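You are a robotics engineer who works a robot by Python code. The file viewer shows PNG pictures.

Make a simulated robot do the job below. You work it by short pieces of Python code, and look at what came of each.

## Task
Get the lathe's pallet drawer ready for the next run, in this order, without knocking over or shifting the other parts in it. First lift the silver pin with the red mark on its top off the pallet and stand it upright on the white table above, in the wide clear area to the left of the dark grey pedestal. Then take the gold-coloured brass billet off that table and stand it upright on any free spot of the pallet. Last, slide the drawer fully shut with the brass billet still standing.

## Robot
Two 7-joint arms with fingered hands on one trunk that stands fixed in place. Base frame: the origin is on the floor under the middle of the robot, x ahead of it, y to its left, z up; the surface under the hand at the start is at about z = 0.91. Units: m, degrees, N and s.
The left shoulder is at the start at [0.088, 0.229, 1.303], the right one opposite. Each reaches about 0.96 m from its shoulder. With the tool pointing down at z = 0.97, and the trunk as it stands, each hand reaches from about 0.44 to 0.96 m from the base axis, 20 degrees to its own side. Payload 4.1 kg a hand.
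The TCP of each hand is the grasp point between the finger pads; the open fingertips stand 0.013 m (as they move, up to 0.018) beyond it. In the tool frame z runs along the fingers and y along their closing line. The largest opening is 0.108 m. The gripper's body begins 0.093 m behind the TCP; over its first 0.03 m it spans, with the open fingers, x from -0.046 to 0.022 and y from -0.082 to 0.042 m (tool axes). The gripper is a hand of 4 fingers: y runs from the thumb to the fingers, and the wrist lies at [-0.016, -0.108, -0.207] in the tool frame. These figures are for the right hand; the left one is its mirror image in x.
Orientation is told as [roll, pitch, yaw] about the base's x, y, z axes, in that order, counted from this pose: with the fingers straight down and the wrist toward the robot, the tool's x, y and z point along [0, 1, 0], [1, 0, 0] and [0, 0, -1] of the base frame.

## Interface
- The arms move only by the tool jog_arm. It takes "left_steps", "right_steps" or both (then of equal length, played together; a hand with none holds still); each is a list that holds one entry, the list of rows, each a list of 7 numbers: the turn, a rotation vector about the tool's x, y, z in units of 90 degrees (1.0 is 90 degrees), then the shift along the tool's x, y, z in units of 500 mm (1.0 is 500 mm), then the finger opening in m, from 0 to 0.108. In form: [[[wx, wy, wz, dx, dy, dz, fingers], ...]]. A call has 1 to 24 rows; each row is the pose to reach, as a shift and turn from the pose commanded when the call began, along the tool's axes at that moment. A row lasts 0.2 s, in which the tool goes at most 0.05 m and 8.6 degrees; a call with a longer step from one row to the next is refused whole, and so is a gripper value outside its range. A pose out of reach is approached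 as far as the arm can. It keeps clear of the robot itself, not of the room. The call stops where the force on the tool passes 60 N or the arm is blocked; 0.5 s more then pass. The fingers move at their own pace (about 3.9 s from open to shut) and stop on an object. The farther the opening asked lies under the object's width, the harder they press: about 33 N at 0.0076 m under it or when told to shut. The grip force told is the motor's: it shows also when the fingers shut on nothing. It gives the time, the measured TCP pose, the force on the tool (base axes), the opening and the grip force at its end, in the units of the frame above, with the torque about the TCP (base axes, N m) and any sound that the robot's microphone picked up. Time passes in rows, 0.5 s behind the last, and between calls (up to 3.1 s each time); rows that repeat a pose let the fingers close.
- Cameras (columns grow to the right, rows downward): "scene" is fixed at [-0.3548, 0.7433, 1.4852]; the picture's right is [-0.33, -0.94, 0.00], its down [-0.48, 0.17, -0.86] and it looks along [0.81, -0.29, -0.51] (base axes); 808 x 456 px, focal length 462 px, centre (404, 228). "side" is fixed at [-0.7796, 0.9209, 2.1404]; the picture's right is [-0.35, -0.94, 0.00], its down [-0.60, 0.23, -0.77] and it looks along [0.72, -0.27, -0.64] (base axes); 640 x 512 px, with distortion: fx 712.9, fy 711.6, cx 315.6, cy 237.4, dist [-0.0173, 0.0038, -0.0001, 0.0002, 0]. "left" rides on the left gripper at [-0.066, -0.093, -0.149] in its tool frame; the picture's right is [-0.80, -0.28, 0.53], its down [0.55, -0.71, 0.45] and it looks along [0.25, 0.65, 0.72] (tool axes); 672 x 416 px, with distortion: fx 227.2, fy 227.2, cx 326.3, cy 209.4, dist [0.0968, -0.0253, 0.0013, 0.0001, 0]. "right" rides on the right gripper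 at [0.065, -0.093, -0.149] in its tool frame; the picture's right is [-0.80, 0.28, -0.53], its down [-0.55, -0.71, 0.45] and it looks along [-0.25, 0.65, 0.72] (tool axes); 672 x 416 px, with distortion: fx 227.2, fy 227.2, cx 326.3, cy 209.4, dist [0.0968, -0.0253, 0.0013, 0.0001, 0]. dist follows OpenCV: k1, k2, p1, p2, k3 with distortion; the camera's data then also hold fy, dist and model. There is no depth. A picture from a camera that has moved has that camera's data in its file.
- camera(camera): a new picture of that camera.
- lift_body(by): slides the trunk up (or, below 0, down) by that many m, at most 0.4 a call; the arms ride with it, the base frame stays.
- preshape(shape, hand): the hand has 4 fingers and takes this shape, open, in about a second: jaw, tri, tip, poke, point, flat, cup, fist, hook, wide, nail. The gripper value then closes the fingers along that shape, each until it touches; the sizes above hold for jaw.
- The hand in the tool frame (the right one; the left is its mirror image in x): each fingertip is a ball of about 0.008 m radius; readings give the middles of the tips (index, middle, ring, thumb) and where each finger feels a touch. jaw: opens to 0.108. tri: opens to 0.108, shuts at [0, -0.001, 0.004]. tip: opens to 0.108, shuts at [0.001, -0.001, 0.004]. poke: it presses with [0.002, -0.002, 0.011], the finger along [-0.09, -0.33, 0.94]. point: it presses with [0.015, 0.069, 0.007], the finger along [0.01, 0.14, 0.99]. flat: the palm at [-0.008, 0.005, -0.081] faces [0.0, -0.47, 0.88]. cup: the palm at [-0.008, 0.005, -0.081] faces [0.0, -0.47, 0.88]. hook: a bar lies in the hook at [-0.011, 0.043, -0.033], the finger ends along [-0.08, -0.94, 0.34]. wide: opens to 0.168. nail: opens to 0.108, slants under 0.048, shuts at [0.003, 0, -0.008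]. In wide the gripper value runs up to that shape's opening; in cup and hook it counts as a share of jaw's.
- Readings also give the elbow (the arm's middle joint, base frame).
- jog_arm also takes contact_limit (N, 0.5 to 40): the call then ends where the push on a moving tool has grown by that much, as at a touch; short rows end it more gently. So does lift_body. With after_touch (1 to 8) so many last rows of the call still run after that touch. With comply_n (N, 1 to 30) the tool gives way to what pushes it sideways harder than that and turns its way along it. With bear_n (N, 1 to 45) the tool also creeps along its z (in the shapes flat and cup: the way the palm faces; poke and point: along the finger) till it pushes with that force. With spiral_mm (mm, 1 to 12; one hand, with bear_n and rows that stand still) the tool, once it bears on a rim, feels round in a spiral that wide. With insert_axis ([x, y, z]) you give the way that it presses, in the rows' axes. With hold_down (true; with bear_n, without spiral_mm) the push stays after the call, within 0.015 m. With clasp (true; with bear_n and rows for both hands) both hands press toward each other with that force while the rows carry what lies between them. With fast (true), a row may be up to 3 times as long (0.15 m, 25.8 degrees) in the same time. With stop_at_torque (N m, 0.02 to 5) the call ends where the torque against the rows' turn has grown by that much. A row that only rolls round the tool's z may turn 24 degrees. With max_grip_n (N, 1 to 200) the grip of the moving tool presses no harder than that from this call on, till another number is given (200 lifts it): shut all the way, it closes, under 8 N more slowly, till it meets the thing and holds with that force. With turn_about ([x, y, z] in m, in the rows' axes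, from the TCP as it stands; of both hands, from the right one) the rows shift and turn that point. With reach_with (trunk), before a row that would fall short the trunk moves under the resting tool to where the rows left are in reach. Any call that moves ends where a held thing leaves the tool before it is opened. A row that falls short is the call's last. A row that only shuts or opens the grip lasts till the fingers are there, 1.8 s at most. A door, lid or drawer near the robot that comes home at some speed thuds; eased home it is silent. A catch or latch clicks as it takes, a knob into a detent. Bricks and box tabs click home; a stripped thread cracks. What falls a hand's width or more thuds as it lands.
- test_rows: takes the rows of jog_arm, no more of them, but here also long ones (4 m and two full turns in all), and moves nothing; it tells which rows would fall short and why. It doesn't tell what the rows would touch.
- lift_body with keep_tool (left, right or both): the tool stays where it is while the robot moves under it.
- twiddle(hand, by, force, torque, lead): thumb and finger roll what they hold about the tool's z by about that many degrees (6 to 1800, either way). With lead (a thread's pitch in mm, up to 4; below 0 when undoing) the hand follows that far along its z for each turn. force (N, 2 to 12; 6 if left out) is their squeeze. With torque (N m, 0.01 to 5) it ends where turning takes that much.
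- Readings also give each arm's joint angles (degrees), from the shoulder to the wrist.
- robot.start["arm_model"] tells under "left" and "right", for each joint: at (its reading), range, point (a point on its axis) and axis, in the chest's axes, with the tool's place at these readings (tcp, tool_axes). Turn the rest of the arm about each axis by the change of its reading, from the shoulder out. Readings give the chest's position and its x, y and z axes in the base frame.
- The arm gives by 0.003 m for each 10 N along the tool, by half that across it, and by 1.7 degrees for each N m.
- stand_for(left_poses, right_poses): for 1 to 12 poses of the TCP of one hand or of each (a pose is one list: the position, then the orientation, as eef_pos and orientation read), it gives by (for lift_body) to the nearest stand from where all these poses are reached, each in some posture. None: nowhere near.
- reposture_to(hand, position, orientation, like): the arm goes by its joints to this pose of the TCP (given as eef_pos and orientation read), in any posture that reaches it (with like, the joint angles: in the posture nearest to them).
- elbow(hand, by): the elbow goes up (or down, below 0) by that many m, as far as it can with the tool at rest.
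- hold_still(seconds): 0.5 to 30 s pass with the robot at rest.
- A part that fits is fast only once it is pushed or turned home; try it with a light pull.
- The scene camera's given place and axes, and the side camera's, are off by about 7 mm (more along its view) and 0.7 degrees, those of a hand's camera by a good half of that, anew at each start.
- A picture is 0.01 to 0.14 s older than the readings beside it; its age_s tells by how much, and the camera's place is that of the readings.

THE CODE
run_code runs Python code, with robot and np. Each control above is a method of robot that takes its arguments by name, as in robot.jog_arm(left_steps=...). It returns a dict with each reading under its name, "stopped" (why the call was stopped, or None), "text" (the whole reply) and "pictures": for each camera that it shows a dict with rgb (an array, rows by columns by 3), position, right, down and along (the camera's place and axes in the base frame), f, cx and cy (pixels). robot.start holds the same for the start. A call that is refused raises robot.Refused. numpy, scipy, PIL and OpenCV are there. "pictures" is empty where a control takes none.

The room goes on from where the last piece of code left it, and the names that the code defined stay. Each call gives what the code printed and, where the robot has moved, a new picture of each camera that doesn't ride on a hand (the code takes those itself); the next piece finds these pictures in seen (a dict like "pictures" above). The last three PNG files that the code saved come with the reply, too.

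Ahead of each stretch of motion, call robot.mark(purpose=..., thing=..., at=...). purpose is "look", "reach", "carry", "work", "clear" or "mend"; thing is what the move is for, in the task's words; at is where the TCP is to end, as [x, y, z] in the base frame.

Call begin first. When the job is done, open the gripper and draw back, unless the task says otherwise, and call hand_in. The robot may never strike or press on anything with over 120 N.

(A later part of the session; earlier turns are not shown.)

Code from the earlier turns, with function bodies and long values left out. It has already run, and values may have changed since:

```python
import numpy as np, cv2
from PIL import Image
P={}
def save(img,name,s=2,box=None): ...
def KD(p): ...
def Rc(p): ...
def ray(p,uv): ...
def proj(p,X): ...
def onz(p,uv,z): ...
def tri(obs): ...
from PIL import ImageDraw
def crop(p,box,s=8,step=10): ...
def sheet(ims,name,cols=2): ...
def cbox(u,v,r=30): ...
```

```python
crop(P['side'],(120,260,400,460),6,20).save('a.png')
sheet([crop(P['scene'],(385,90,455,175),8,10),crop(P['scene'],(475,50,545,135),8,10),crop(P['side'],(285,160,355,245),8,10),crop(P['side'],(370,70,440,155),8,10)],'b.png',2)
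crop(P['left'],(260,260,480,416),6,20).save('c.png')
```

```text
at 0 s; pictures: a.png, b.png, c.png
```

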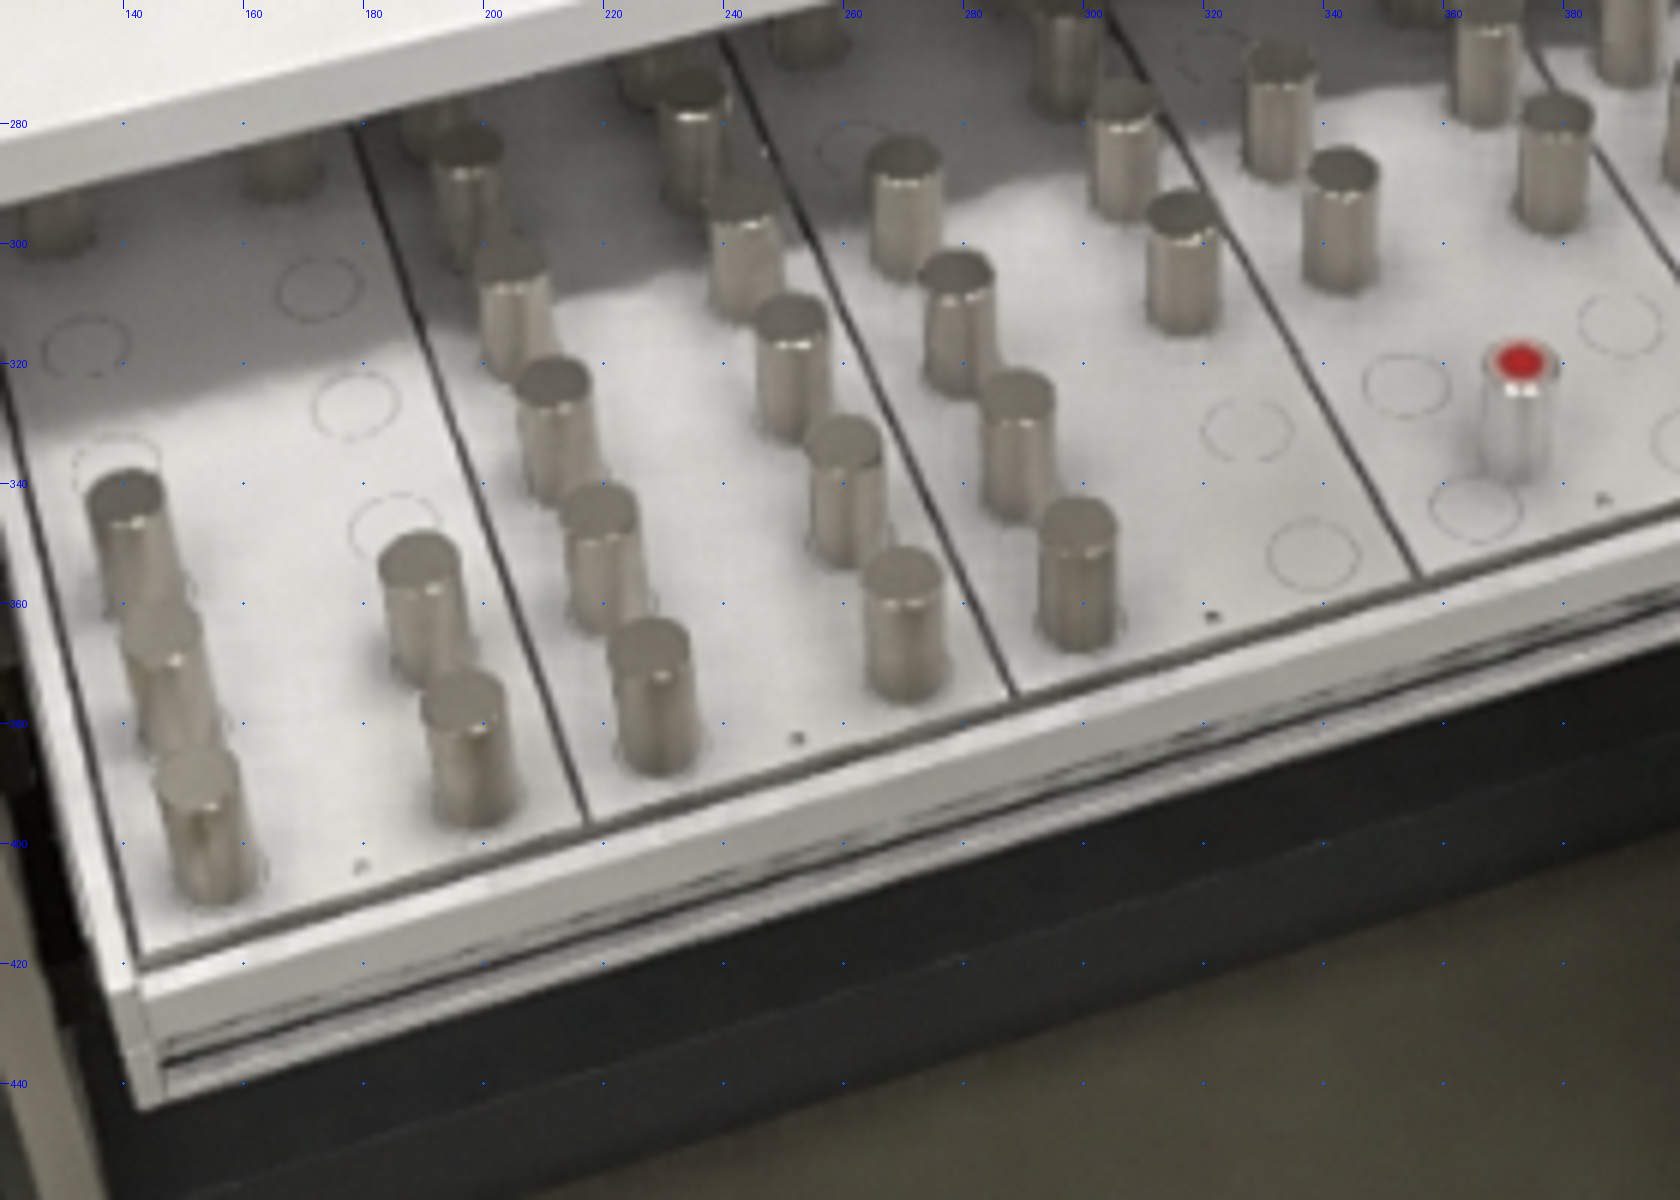

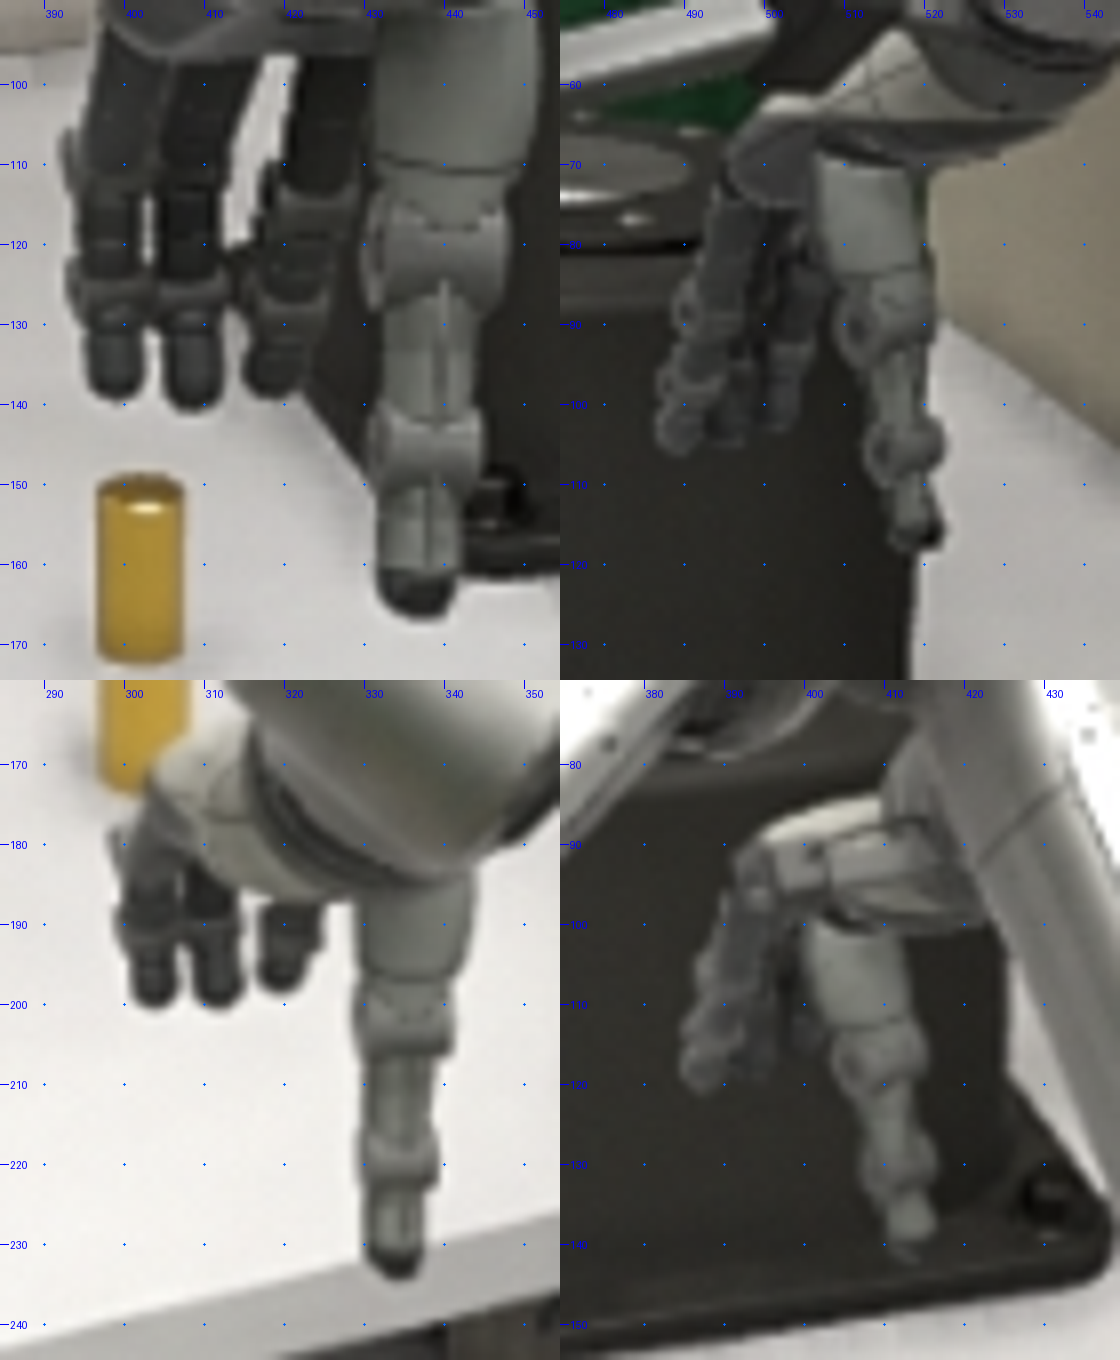

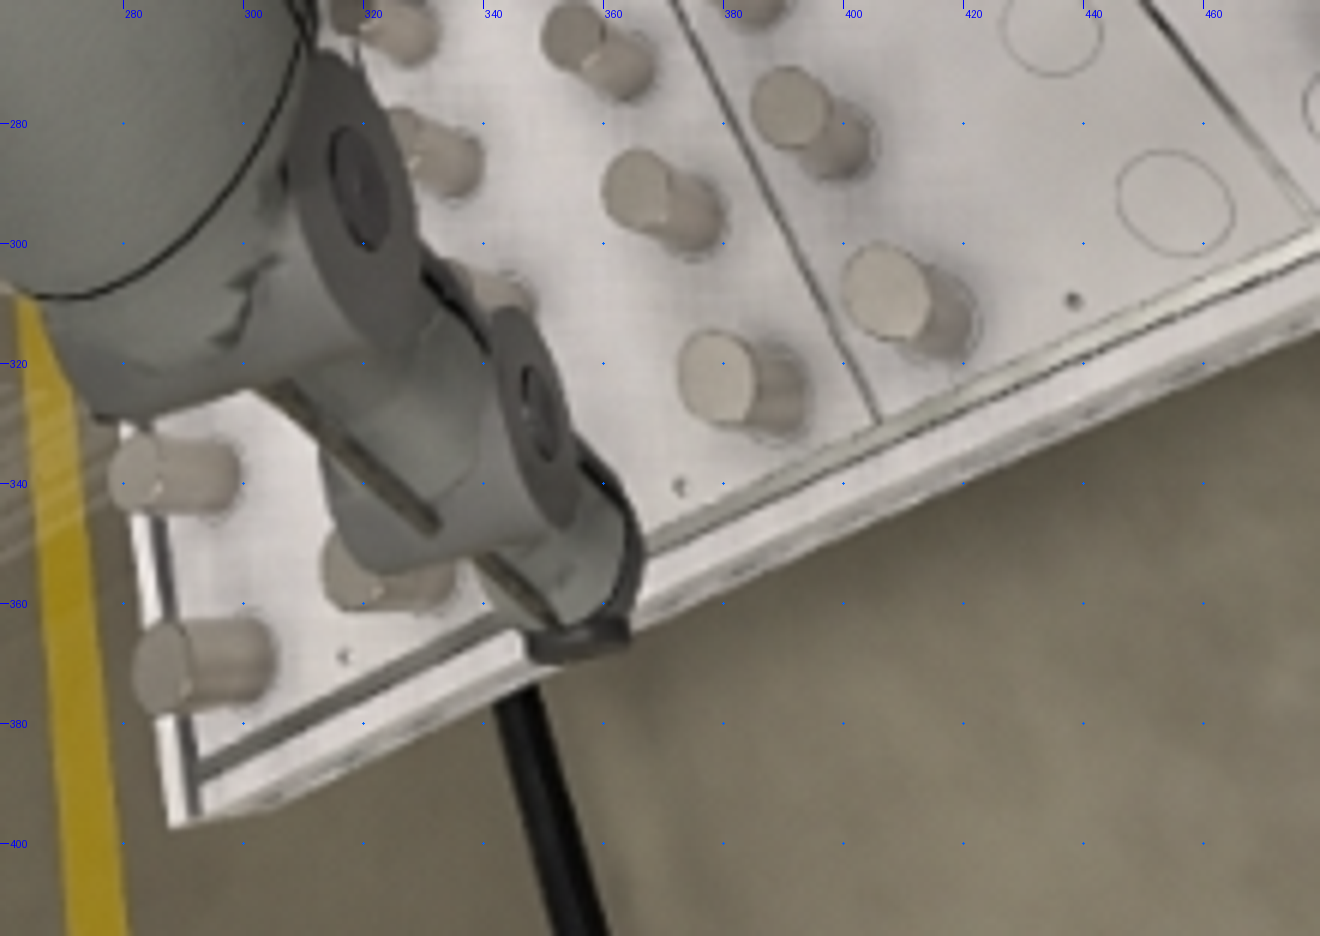

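```python
from scipy.spatial.transform import Rotation as Rot
from scipy.optimize import least_squares
R0=np.array([[0,1,0],[1,0,0],[0,0,-1.]]).T
def Rtool(o): return Rot.from_euler('xyz',o,degrees=True).as_matrix()@R0
def ori(R): return Rot.from_matrix(R@R0.T).as_euler('xyz',degrees=True)
def tips(r,h): return np.array(r[h+'_eef_pos'])+np.array(r[h+'_fingertips'])@Rtool(r[h+'_orientation']).T
S=robot.start
def darkc(p,uv,r=3):
    g=np.asarray(p['rgb']).astype(float).mean(2);u,v=int(round(uv[0])),int(round(uv[1]))
    w=g[v-r:v+r+1,u-r:u+r+1];w=np.clip(np.median(g[v-r-2:v+r+3,u-r-2:u+r+3])-w-6,0,None)
    yy,xx=np.mgrid[v-r:v+r+1,u-r:u+r+1];return (round((w*xx).sum()/w.sum(),2),round((w*yy).sum()/w.sum(),2))
IM={'sc':('scene',P['scene']),'si':('side',P['side']),'l':('left',P['left']),'r':('right',P['right'])}
OBS={
'pin':{'sc':(474.8,312.2),'si':(372.9,319.8),'l':(491.6,256.9)},
'btop':{'sc':(402.1,150.7),'si':(302.6,152.9),'l':(357.2,93.2),'r':(222.4,121.3)},
'h1':{'sc':(245.6,402.8),'si':(179.7,403.8),'l':(317,368.8)},
'h2':{'sc':(335.6,379.5),'si':(252.4,382.4),'l':(373.1,340.5)},
'h3':{'sc':(416.5,358.3),'si':(321.6,362.2),'l':(438.4,309.5)},
'h4':{'sc':(489.8,339.7),'si':(386.7,342.7),'l':(518.7,274.2)},
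'h5':{'sc':(556.1,322.5),'l':(619,230.6)},
'c1':{'sc':(435.8,347.8),'si':(338.3,351.8),'l':(455.3,293.3)},
'c2':{'sc':(423.4,325.5),'si':(327.3,331),'l':(434.7,264.4)},
'c3':{'sc':(465.9,340.3),'si':(365.4,344.2),'l':(487.5,278.4)},
'c4':{'sc':(452.4,318.7),'si':(353.8,323.7),'l':(463.2,250.3)},
'c5':{'sc':(506.1,329.8),'l':(538.3,256.1)},
'c6':{'sc':(491,309.3),'si':(389.6,313.5),'l':(507.9,228.3)},
'c7':{'sc':(517.2,303.2),'l':(543.4,211)},
'pA':{'sc':(391,338),'si':(299,346.2),'l':(407.2,308)},
'pB':{'sc':(441.5,279.8),'si':(343.3,287.7),'l':(439.6,217.4)},
'pC':{'sc':(479,271.7),'si':(379,278.3),'l':(481.6,193.6)},
'pD':{'sc':(412.7,285.8),'si':(316.6,295),'l':(412.4,232.7)},
'pE':{'sc':(537.4,303.6),'l':(586.6,225.8)},
}
for n,d in {'t1':{'sc':(264.6,129.2),'si':(147.5,111.2),'l':(262.1,113.3)},
            't2':{'sc':(346,123),'si':(237.2,98.7),'l':(311.8,71.4),'r':(286,50.2)},
            't3':{'sc':(369.3,132.4),'si':(264.4,113.8),'l':(330.3,72.3),'r':(286,77.8)}}.items():
    OBS[n]={k:darkc(IM[k][1],uv,4 if n=='t2' else 3) for k,uv in d.items()}
    print(n,OBS[n])
tl,tr=tips(S,'left'),tips(S,'right')
ANCH=[('sc',tl[2],(398.8,135.8)),('sc',tl[1],(408.5,137)),('sc',tl[0],(418.2,135.5)),('sc',tl[3],(436.8,162)),
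('si',tl[2],(303.7,197.5)),('si',tl[1],(311.7,197.5)),('si',tl[0],(319.6,195.6)),('si',tl[3],(334,230.5)),
('sc',tr[0],(489.3,103.3)),('sc',tr[3],(519,115.3)),('si',tr[0],(387.5,118.3)),('si',tr[3],(412.7,139.2))]
for k,X,uv in ANCH: print(k,np.round(proj(IM[k][1],X)-uv,1))
CAMS=['scene','side','left','right']
def corr(p,c):
    R=Rc(p); q=dict(p)
    R2=Rot.from_rotvec(c[:3]).as_matrix()@R
    q['right'],q['down'],q['along']=R2; q['position']=np.array(p['position'])+R.T@c[3:]
    return q
def BA(planes):
    names=list(OBS)
    X0=[tri([(IM[k][1],uv) for k,uv in OBS[n].items()])[0] for n in names]
    def f(x,verbose=False):
        C={c:x[6*i:6*i+6] for i,c in enumerate(CAMS)};X=x[24:].reshape(-1,3);res=[]
        Q={k:corr(p,C[c]) for k,(c,p) in IM.items()}
        for n,Xn in zip(names,X):
            rr=[proj(Q[k],Xn)-uv for k,uv in OBS[n].items()]
            if verbose: print(n,np.round(Xn,4),np.round(np.abs(rr).max(),2))
            res+=list(np.ravel(rr)/0.35)
        for k,Xa,uv in ANCH:
            e=proj(Q[k],Xa)-uv
            if verbose: print('anch',k,np.round(e,1))
            res+=list(e/1.5)
        for c in CAMS:
            s=1 if c in('scene','side') else 0.55
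            res+=list(C[c][:3]/(np.radians(0.45)*s))+list(C[c][3:]/(np.array([0.004,0.004,0.007])*s))
        for pl in planes:
            z=np.array([X[names.index(n)][2] for n in pl]);res+=list((z-z.mean())/0.001)
        return np.array(res)
    s=least_squares(f,np.r_[np.zeros(24),np.ravel(X0)],x_scale=0.01,loss='soft_l1',f_scale=2)
    f(s.x,True)
    C={c:s.x[6*i:6*i+6] for i,c in enumerate(CAMS)}
    for c in CAMS: print(c,np.round(np.degrees(C[c][:3]),2),np.round(C[c][3:],4))
    return C,dict(zip(names,s.x[24:].reshape(-1,3)))
PL=[['h1','h2','h3','h4','h5','c1','c2','c3','c4','c5','c6','c7'],['t1','t2','t3']]
C,X=BA(PL)
```

```text
t1 {'sc': (np.float64(264.39), np.float64(129.08)), 'si': (np.float64(147.53), np.float64(111.07)), 'l': (np.float64(261.88), np.float64(113.16))}
t2 {'sc': (np.float64(345.89), np.float64(122.98)), 'si': (np.float64(237.03), np.float64(98.66)), 'l': (np.float64(311.46), np.float64(71.36)), 'r': (np.float64(285.86), np.float64(49.77))}
t3 {'sc': (np.float64(368.98), np.float64(132.22)), 'si': (np.float64(264.08), np.float64(113.57)), 'l': (np.float64(330.12), np.float64(72.19)), 'r': (np.float64(285.97), np.float64(77.62))}
sc [-5.2 -4.1]
sc [-4.9 -3.9]
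sc [-4.3 -3.9]
sc [-5.  -5.6]
si [3.1 1.3]
si [3.1 1.3]
si [3.5 1.2]
si [3.2 0.4]
sc [-4.5 -3.6]
sc [-4.1 -3.7]
si [2.9 0.3]
si [3.9 0.5]
pin [0.3919 0.3073 0.7522] 0.07
btop [0.8938 0.3218 0.9775] 0.22
h1 [0.3528 0.8463 0.69  ] 0.26
h2 [0.3535 0.6577 0.6897] 0.15
h3 [0.3542 0.4687 0.6895] 0.19
h4 [0.3544 0.2799 0.6894] 0.19
h5 [0.3547 0.0919 0.6893] 0.14
c1 [0.3706 0.414  0.6897] 0.09
c2 [0.451  0.4143 0.6896] 0.12
c3 [0.371  0.3354 0.6891] 0.18
c4 [0.4506 0.3356 0.6896] 0.16
c5 [0.3711 0.2256 0.6896] 0.06
c6 [0.4508 0.2253 0.6898] 0.2
c7 [0.4509 0.147  0.6897] 0.08
pA [0.3709 0.5241 0.7554] 0.23
pB [0.5277 0.3363 0.7584] 0.14
pC [0.5292 0.2267 0.7574] 0.15
pD [0.5287 0.4154 0.7569] 0.47
pE [0.3718 0.1464 0.7517] 0.06
t1 [1.4086 0.6945 0.9184] 0.16
t2 [1.3816 0.3878 0.9189] 0.22
t3 [1.2532 0.3294 0.918 ] 0.18
anch sc [-0.6 -0.1]
anch sc [-0.5  0.2]
anch sc [0.1 0.3]
anch sc [-0.6 -0.9]
anch si [0.1 0.4]
anch si [0.1 0.5]
anch si [0.4 0.4]
anch si [ 0.1 -0.5]
anch sc [-0.5 -0.1]
anch sc [-0.1  0.2]
anch si [-0.2 -0.3]
anch si [ 0.8 -0.1]
scene [-0.04  0.27  0.48] [-0.0027 -0.0059 -0.0036]
side [ 0.01 -0.21 -0.01] [ 0.001   0.0018 -0.0023]
left [-0.08 -0.06  0.3 ] [-0.0011 -0.0003  0.0043]
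right [ 0.07 -0.02 -0.01] [-0.0005  0.0013  0.0002]
at 0 s; pictures: none, as the robot has not moved
```

```python
Q={c:corr(P[c],C[c]) for c in CAMS}
def topdown(p,z,xr,yr,res=0.001,step=0.1):
    xs=np.arange(xr[1],xr[0],-res);ys=np.arange(yr[1],yr[0],-res)
    G=np.stack(list(np.meshgrid(xs,ys,indexing='ij'))+[np.full((len(xs),len(ys)),z)],-1)
    K,D=KD(p);Xc=(G-p['position'])@Rc(p).T
    a,b=Xc[...,0]/Xc[...,2],Xc[...,1]/Xc[...,2];r2=a*a+b*b
    k=1+D[0]*r2+D[1]*r2**2
    u=K[0,0]*(a*k+2*D[2]*a*b+D[3]*(r2+2*a*a))+K[0,2];v=K[1,1]*(b*k+D[2]*(r2+2*b*b)+2*D[3]*a*b)+K[1,2]
    u[(r2>3.5)|(Xc[...,2]<0)]=-10
    im=Image.fromarray(cv2.remap(np.asarray(p['rgb']).astype(np.uint8),u.astype(np.float32),v.astype(np.float32),cv2.INTER_CUBIC))
    d=ImageDraw.Draw(im)
    for x in np.arange(np.ceil(xr[0]/step)*step,xr[1],step):
        Y=(xr[1]-x)/res;d.line([(0,Y),(im.width,Y)],fill=(0,120,255));d.text((2,Y),'%.2f'%x,fill=(255,0,0))
    for y in np.arange(np.ceil(yr[0]/step)*step,yr[1],step):
        Xx=(yr[1]-y)/res;d.line([(Xx,0),(Xx,im.height)],fill=(0,120,255));d.text((Xx+2,2),'%.2f'%y,fill=(255,0,0))
    return im
topdown(Q['scene'],0.915,(0.5,1.7),(-0.4,1.1)).save('a.png')
sheet([topdown(Q['left'],0.756,(0.25,0.8),(-0.3,1.05)),topdown(Q['scene'],0.69,(0.2,0.75),(-0.3,1.05))],'b.png',1)
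sheet([crop(P['scene'],(125,240,225,340),6,10),crop(P['side'],(60,270,160,370),6,10),crop(P['left'],(190,250,290,350),6,10),crop(P['scene'],(575,160,675,260),6,10)],'c.png',2)
print('billet bottom',tri([(Q['scene'],(402,170.2)),(Q['left'],(365.3,110)),(Q['right'],(215.5,144.7))]))
print('drawer corner',tri([(Q['scene'],(188,427.3)),(Q['side'],(137.6,424.8)),(Q['left'],(287.5,397.3))]))
```

```text
billet bottom (array([0.89357566, 0.32245196, 0.91403216]), [array([-0.2, -0. ]), array([ 0.2, -0.1]), array([-0.1, -0.1])])
drawer corner (array([0.32320592, 0.95464545, 0.69727502]), [array([-0.6,  0. ]), array([-0. , -0.3]), array([0.4, 0.2])])
at 0 s; pictures: a.png, b.png, c.png
```

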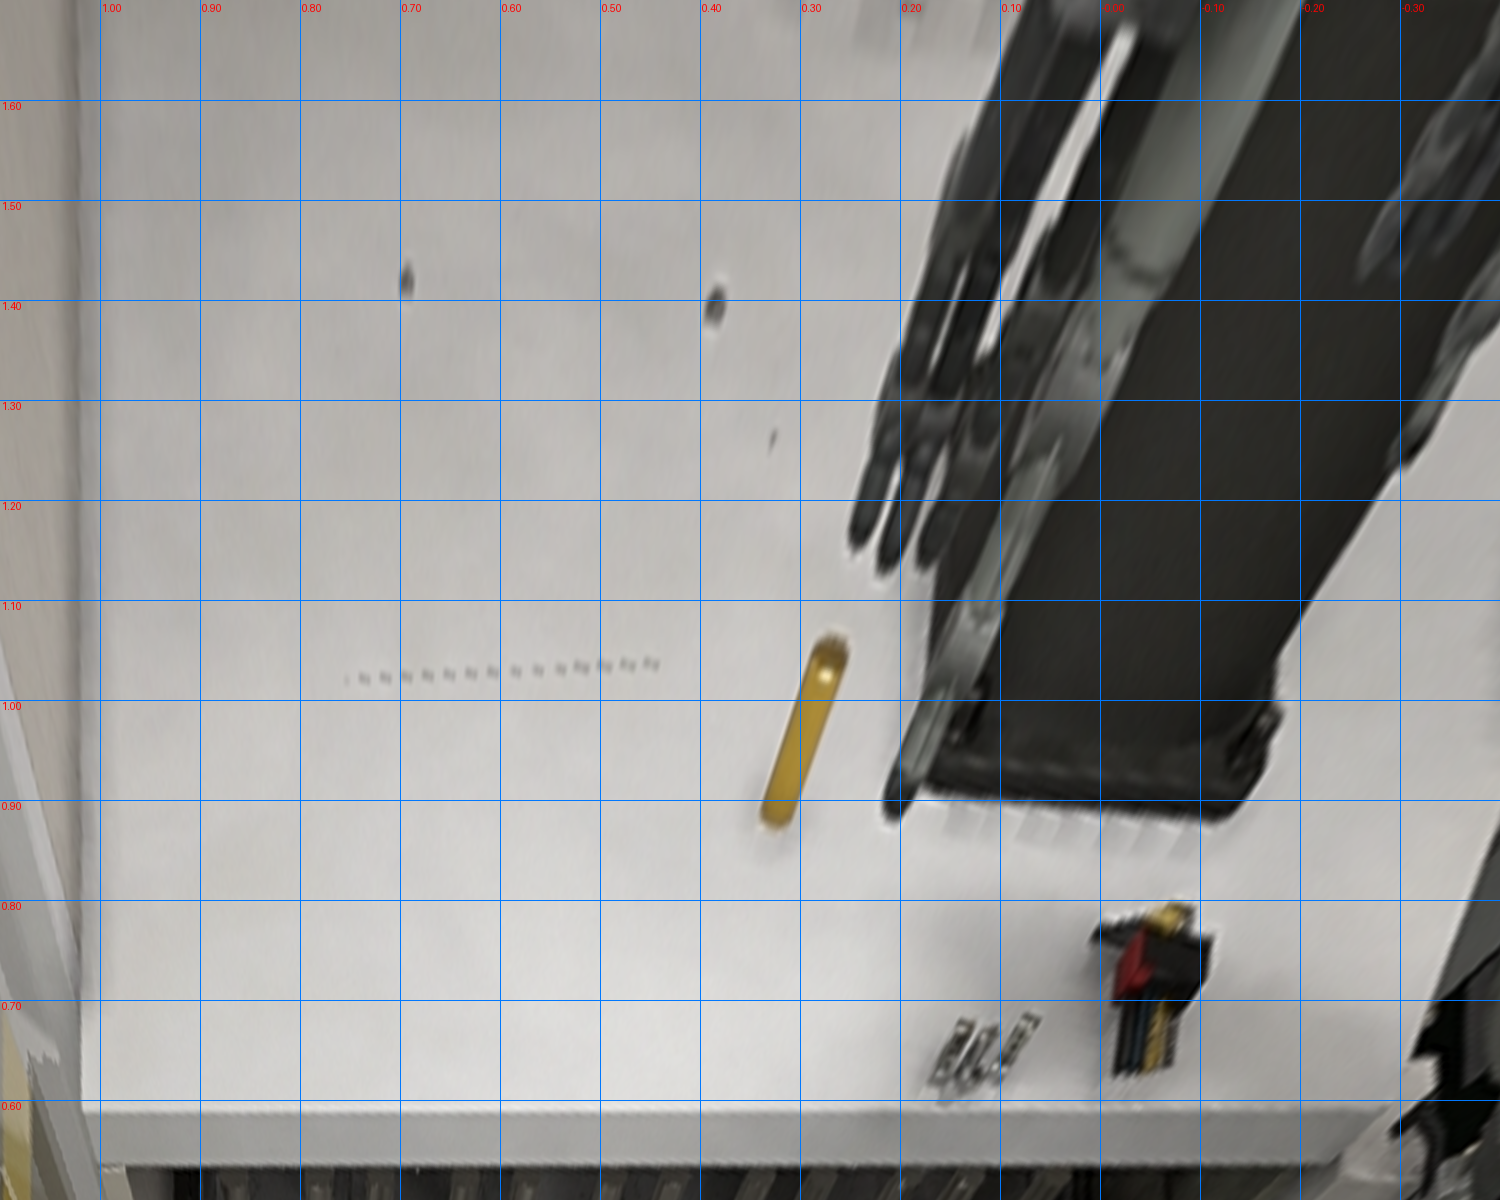

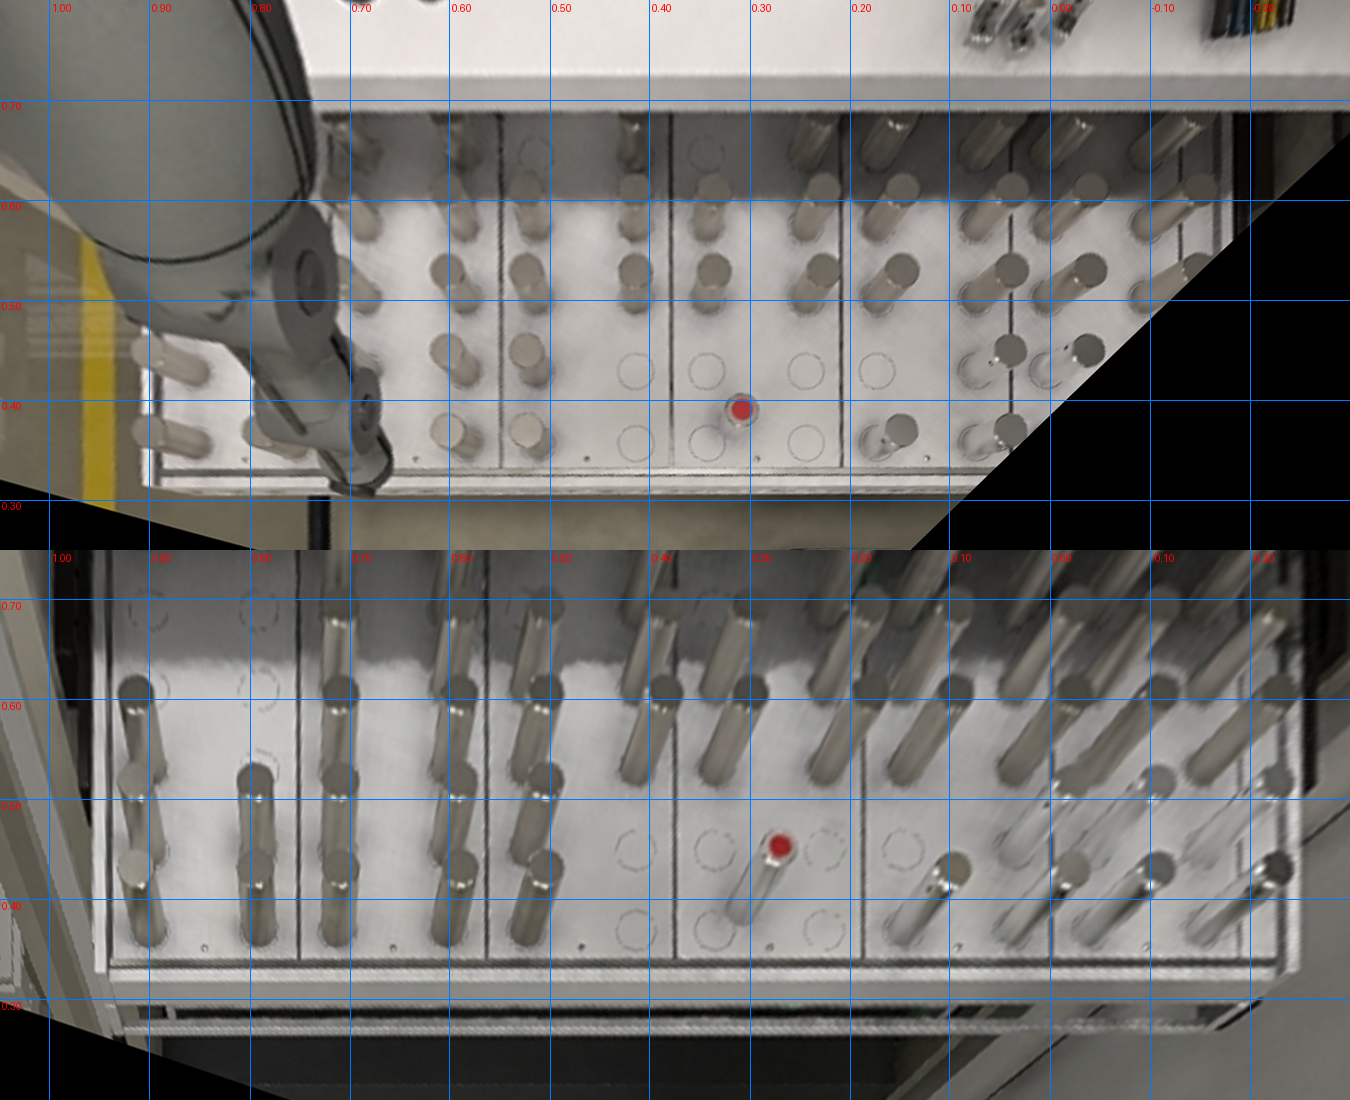

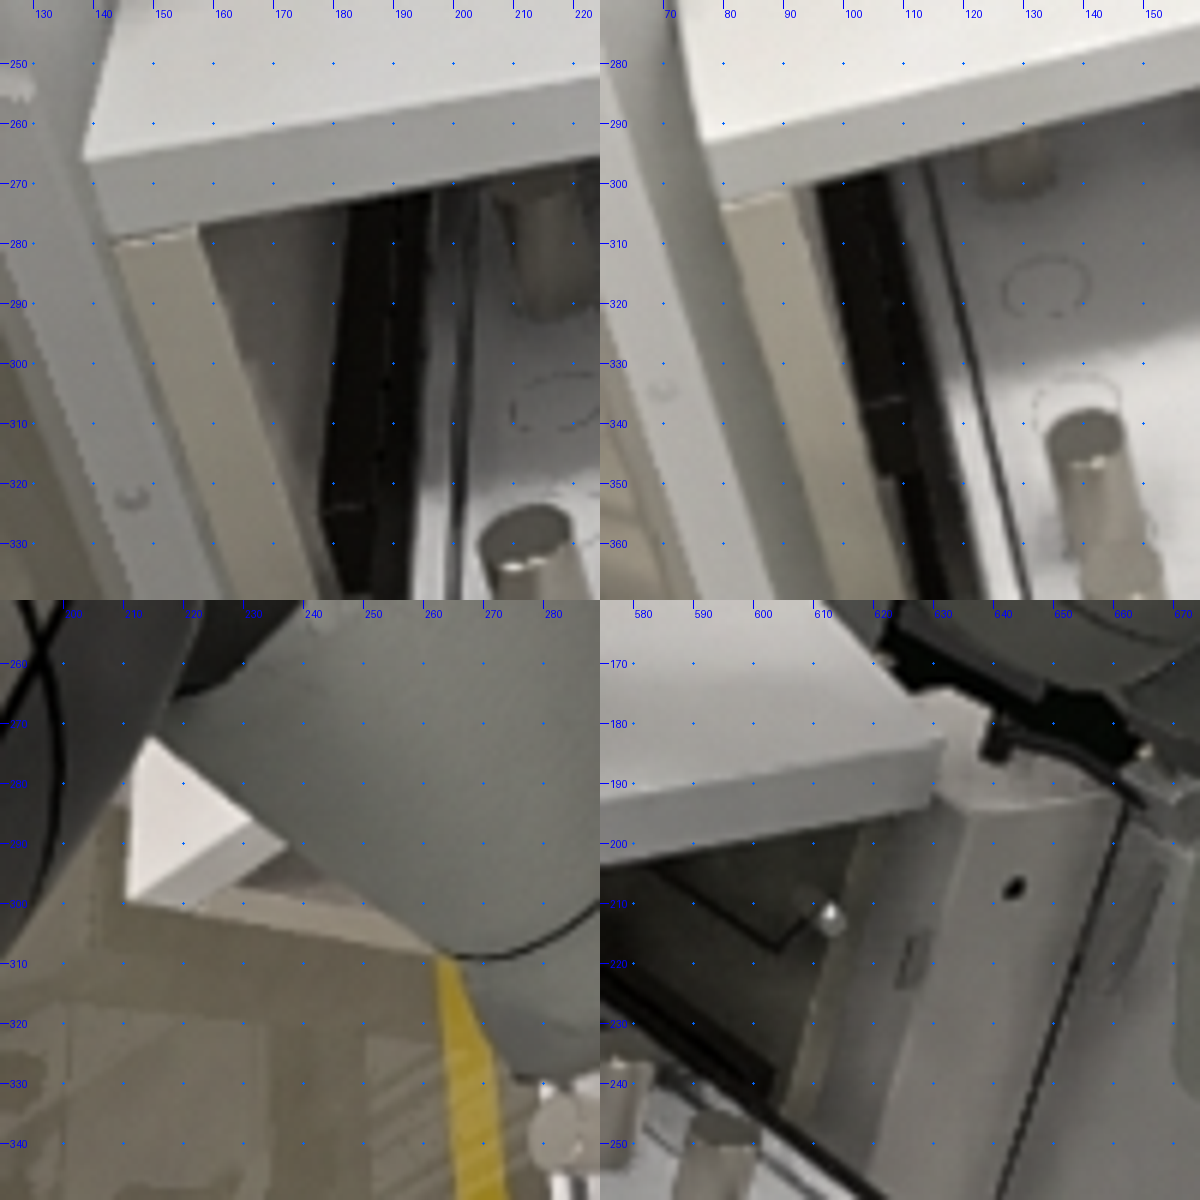

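```python
def onx(p,uv,x):
    o,d=ray(p,uv); return o+d*(x-o[0])/d[0]
print('table corner',tri([(Q['scene'],(138.3,266.3)),(Q['side'],(76.5,293.7)),(Q['left'],(210.4,299.5))]))
print('table under',onx(Q['scene'],(142.5,279.5),0.59))
print('low corner',tri([(Q['scene'],(196.5,453)),(Q['side'],(143.5,444.3))]))
for v in (350,354,358,366,368,372,376): print(v,np.round(onx(Q['scene'],(470,v),0.323),4))
for c,w,Xp in (('scene',13.8,X['pin']),('side',12.6,X['pin']),('scene',11.2,X['btop']),('side',11.8,X['btop'])):
    print(c,'dia',w/Q[c]['f']*((Xp-Q[c]['position'])@Q[c]['along']))
def rows_from(p0,Rs,poses):
    out=[]
    for p,R,g in poses:
        w=Rot.from_matrix(Rs.T@R).as_rotvec()/(np.pi/2); d=Rs.T@(np.array(p)-p0)/0.5
        out.append([float(v) for v in (*w,*d,g)])
    return out
cur=dict(p=np.array(S['left_eef_pos']),R=Rtool(S['left_orientation']),g=0.108)
D=Rtool([0,0,0])
way=[((0.392,0.307,0.85),D),((0.392,0.307,0.735),D),((0.40,0.31,0.85),D),((0.48,0.35,1.02),D),((0.84,0.51,1.01),D),((0.84,0.51,0.96),D),((0.84,0.51,1.03),D),((0.894,0.322,1.03),D),((0.894,0.322,0.96),D),((0.894,0.322,1.02),D),((0.45,0.33,1.02),D),((0.45,0.335,0.735),D),((0.42,0.335,0.82),D),((0.28,0.35,0.78),Rtool([0,-35,0])),((0.29,0.35,0.68),Rtool([0,-45,0])),((0.65,0.35,0.68),Rtool([0,-45,0]))]
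r=robot.test_rows(left_steps=[rows_from(cur['p'],cur['R'],[(p,R,0.06) for p,R in way])])
print(r['text'])
print(robot.stand_for(left_poses=[list(p)+list(map(float,ori(R))) for p,R in way[:12]])['text'])
```

```text
table corner (array([0.59874397, 1.02219548, 0.90973783]), [array([-0.8, -0.2]), array([ 0.1, -0.6]), array([0.7, 0.3])])
table under [0.59       1.01929514 0.87938677]
low corner (array([0.31491307, 0.95293057, 0.62595686]), [array([-0. ,  0.2]), array([-0. , -0.1])])
350 [0.323  0.3495 0.7074]
354 [0.323  0.3483 0.6943]
358 [0.323  0.3472 0.6809]
366 [0.323  0.3448 0.6537]
368 [0.323  0.3442 0.6468]
372 [0.323  0.343  0.6328]
376 [0.323  0.3418 0.6186]
scene dia 0.03306975418024686
side dia 0.03358935000909942
scene dia 0.0338130789557261
side dia 0.034947227773210084
left hand would fall short: row 2, 3, 4, 5, 6, 7, 8, 9, 10, 11, 12, 14, 15, 16 (row 2: the arm would meet the robot's body; short by 0.116 m and 0.0 degrees; another posture of the arm reaches the last pose; with reach_with the robot looks for a place from which the rows are in reach)
left fingertips at the last pose, as now bent (base frame): [[0.696, 0.341, 0.723], [0.696, 0.36, 0.723], [0.694, 0.378, 0.727], [0.609, 0.357, 0.638]]
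by: None
at 0 s; pictures: scene, side
```

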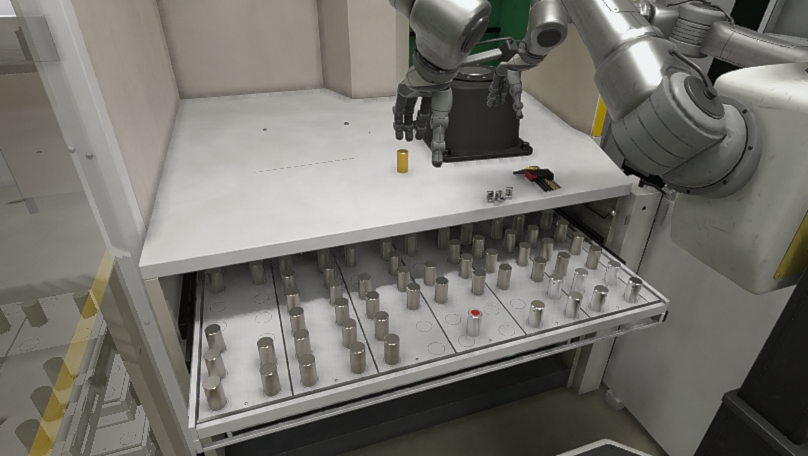

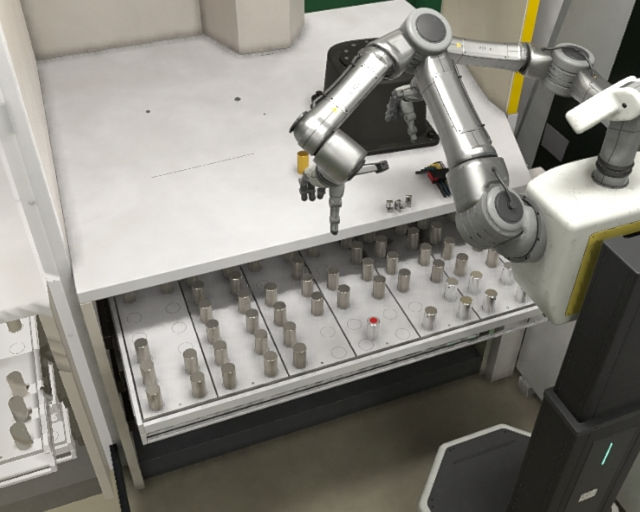

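```python
AM=S['arm_model']
CH=dict(p=np.array(S['chest position']),R=np.array(S['chest axes']).T)
def fk(h,q,ch=None):
    ch=ch or CH;m=AM[h];R=np.eye(3);t=np.zeros(3);pts=[];axs=[]
    for i in range(7):
        a=np.array(m['axis'][i]);a=a/np.linalg.norm(a);p=np.array(m['point'][i])
        pts.append(R@p+t);axs.append(R@a)
        Ri=cv2.Rodrigues(a*np.radians(q[i]-m['at'][i]))[0]
        t=t+R@(p-Ri@p);R=R@Ri
    tcp=R@np.array(m['tcp'])+t;Rt=R@np.array(m['tool_axes']).T
    return ch['R']@tcp+ch['p'],ch['R']@Rt,np.array(pts)@ch['R'].T+ch['p'],np.array(axs)@ch['R'].T
for h in('left','right'):
    o=fk(h,S[h+'_joint angles']);print(np.round(o[0],3),np.round(ori(o[1]),1));print(np.round(o[2],3))
def ik(h,p,R,q0,ch=None,it=100):
    q=np.array(q0,float);rg=np.array(AM[h]['range'])
    for k in range(it):
        t,Rt,pts,axs=fk(h,q,ch)
        e=np.r_[p-t,0.3*Rot.from_matrix(R@Rt.T).as_rotvec()]
        if np.linalg.norm(e)<2e-4:break
        J=np.r_[np.cross(axs,t-pts).T,0.3*axs.T]
        dq=J.T@np.linalg.solve(J@J.T+1e-4*np.eye(6),e)
        dq*=min(1,0.3/np.abs(dq).max())
        q=np.clip(q+np.degrees(dq),rg[:,0]+1,rg[:,1]-1)
    return q,np.linalg.norm(e)
def follow(h,q,way,ch=None,verbose=True):
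    p0,Ra,_,_=fk(h,q,ch)
    for p,R in way:
        p=np.array(p);w=Rot.from_matrix(R@Ra.T).as_rotvec()
        n=int(max(np.linalg.norm(p-p0)/0.02,np.linalg.norm(w)/0.05))+1
        for s in np.linspace(0,1,n+1)[1:]:
            q,e=ik(h,p0+(p-p0)*s,Rot.from_rotvec(w*s).as_matrix()@Ra,q,ch,20)
        p0,Ra=p,R
        if verbose:print(p,np.round(ori(R)),np.round(q),'err %.4f'%e,'elbow',np.round(fk(h,q,ch)[2][3],2))
    return q
follow('left',S['left_joint angles'],way)
rng=np.random.default_rng(0)
def sols(h,p,R,n=60,ch=None):
    rg=np.array(AM[h]['range']);out=[]
    for i in range(n):
        q,e=ik(h,np.array(p),R,rng.uniform(rg[:,0],rg[:,1]),ch)
        if e<5e-4 and all(np.abs(q-o).max()>15 for o in out):out.append(q)
    out.sort(key=lambda q:(np.sign(q[5]),q[2]))
    for q in out: print('  ',np.round(q),np.round(fk(h,q,ch)[2][3],2))
    return out
for p in [(0.392,0.307,0.735),(0.894,0.322,0.96)]:
    print(p);sols('left',p,D)
```

```text
[0.314 0.475 1.221] [ 0.  -0.2  0. ]
[[0.07  0.166 1.271]
 [0.088 0.23  1.304]
 [0.182 0.224 1.37 ]
 [0.4   0.242 1.528]
 [0.365 0.346 1.518]
 [0.205 0.491 1.428]
 [0.238 0.491 1.384]]
[0.66  0.127 1.157] [-0.  -0.2  0. ]
[[ 0.07  -0.165  1.272]
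 [ 0.092 -0.231  1.295]
 [ 0.206 -0.235  1.311]
 [ 0.471 -0.212  1.352]
 [ 0.533 -0.122  1.37 ]
 [ 0.551  0.111  1.364]
 [ 0.584  0.111  1.32 ]]
[0.392 0.307 0.85 ] [0. 0. 0.] [  92.  -11.  146.  135.  -23.  -87. -124.] err 0.0004 elbow [0.44 0.08 1.23]
[0.392 0.307 0.735] [0. 0. 0.] [  77.  -16.  146.  121.  -10.  -81. -121.] err 0.0002 elbow [0.41 0.08 1.14]
[0.4  0.31 0.85] [0. 0. 0.] [  90.  -15.  142.  134.  -22.  -87. -118.] err 0.0000 elbow [0.43 0.06 1.21]
[0.48 0.35 1.02] [0. 0. 0.] [ 109.   -9.  126.  129.  -52.  -82. -105.] err 0.0000 elbow [0.43 0.06 1.35]
[0.84 0.51 1.01] [0. 0. 0.] [ 83.  27. 112.  18. -71. -54. -37.] err 0.0000 elbow [0.46 0.34 1.26]
[0.84 0.51 0.96] [0. 0. 0.] [ 78.  29. 111.   9. -71. -49. -33.] err 0.0002 elbow [0.45 0.37 1.23]
[0.84 0.51 1.03] [0. 0. 0.] [ 85.  27. 111.  19. -71. -56. -37.] err 0.0000 elbow [0.46 0.34 1.28]
[0.894 0.322 1.03 ] [0. 0. 0.] [ 88.  10. 107.  20. -77. -51. -19.] err 0.0000 elbow [0.48 0.22 1.27]
[0.894 0.322 0.96 ] [0. 0. 0.] [ 82.  13. 105.  11. -79. -45. -13.] err 0.0001 elbow [0.47 0.25 1.23]
[0.894 0.322 1.02 ] [0. 0. 0.] [ 88.  10. 107.  20. -77. -50. -18.] err 0.0000 elbow [0.48 0.23 1.26]
[0.45 0.33 1.02] [0. 0. 0.] [ 106.  -15.  122.  136.  -50.  -89. -104.] err 0.0000 elbow [0.42 0.04 1.32]
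[0.45  0.335 0.735] [0. 0. 0.] [  76.  -16.  137.  112.  -15.  -75. -112.] err 0.0000 elbow [0.41 0.08 1.13]
[0.42  0.335 0.82 ] [0. 0. 0.] [  83.  -17.  135.  127.  -20.  -86. -112.] err 0.0000 elbow [0.42 0.07 1.17]
[0.28 0.35 0.78] [  0. -35.   0.] [  36.  -22.  132.  132.   60. -114.  -96.] err 0.0648 elbow [0.25 0.1  0.96]
[0.29 0.35 0.68] [  0. -45.   0.] [  29.  -21.  132.  104.   64. -114. -112.] err 0.0000 elbow [0.21 0.12 0.93]
[0.65 0.35 0.68] [  0. -45.   0.] [  50.  -12.  118.   73.   43.  -73. -123.] err 0.0000 elbow [0.34 0.15 1.01]
(0.392, 0.307, 0.735)
   [  64.   60. -145.  118.  -26.  -62.  148.] [0.34 0.52 1.21]
   [ 26.  70. -95. 120. -20. -56. 112.] [0.19 0.58 1.14]
   [ 13.  68. -78. 120. -17. -54.  99.] [0.14 0.58 1.11]
   [ -1.  61. -59. 121. -13. -54.  83.] [0.08 0.56 1.06]
   [-22.  18. -15. 123.   1. -61.  19.] [-0.05  0.35  0.92]
   [-18. -12.   7. 123.   3. -69. -19.] [-0.01  0.16  0.9 ]
   [  77.  -16.  146.  121.  -10.  -81. -121.] [0.41 0.08 1.14]
   [ -20.   28.   -1.  118. -158.   58. -171.] [-0.04  0.42  0.95]
   [ -22.   14.   10.  118. -157.   62.  171.] [-0.05  0.33  0.92]
   [ -19.   -8.   26.  118. -158.   68.  145.] [-0.02  0.2   0.9 ]
   [ -12.  -22.   41.  119. -159.   71.  127.] [0.02 0.11 0.91]
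(0.894, 0.322, 0.96)
   [  91.   26. -144.   33.  154.  -26.    7.] [0.47 0.28 1.29]
   [  86.   36. -116.   44.  105.  -28.   30.] [0.46 0.34 1.28]
   [ 70.  36. -68.  43.  66. -47.  27.] [0.45 0.36 1.21]
   [ 65.  30. -43.  40.  49. -54.  19.] [0.44 0.34 1.17]
   [ 64.  23. -20.  35.  31. -58.  10.] [0.45 0.3  1.16]
   [ 67.  16.   5.  29.  12. -59.   0.] [0.45 0.27 1.16]
   [ 73.  11.  41.  20. -18. -54.  -9.] [0.46 0.24 1.2 ]
   [  83.   14.  129.   11. -102.  -42.  -13.] [0.47 0.25 1.23]
   [  84.   33. -146.   24.   -6.   31.  162.] [0.46 0.34 1.26]
   [  80.   33. -121.   16.  -33.   36.  167.] [0.46 0.34 1.23]
   [ 76.  33. -93.  12. -61.  41. 169.] [0.46 0.33 1.22]
   [  69.   28.   -6.   16. -146.   51.  167.] [0.45 0.33 1.2 ]
   [  67.   25.   13.   20. -163.   54.  165.] [0.45 0.33 1.19]
   [ 67.  15.  53.  31. 163.  59. 154.] [0.45 0.29 1.16]
   [ 69.  11.  70.  35. 151.  58. 147.] [0.45 0.26 1.16]
   [ 91.  13. 146.  45.  95.  36. 123.] [0.48 0.23 1.27]
at 0 s; pictures: none, as the robot has not moved
```

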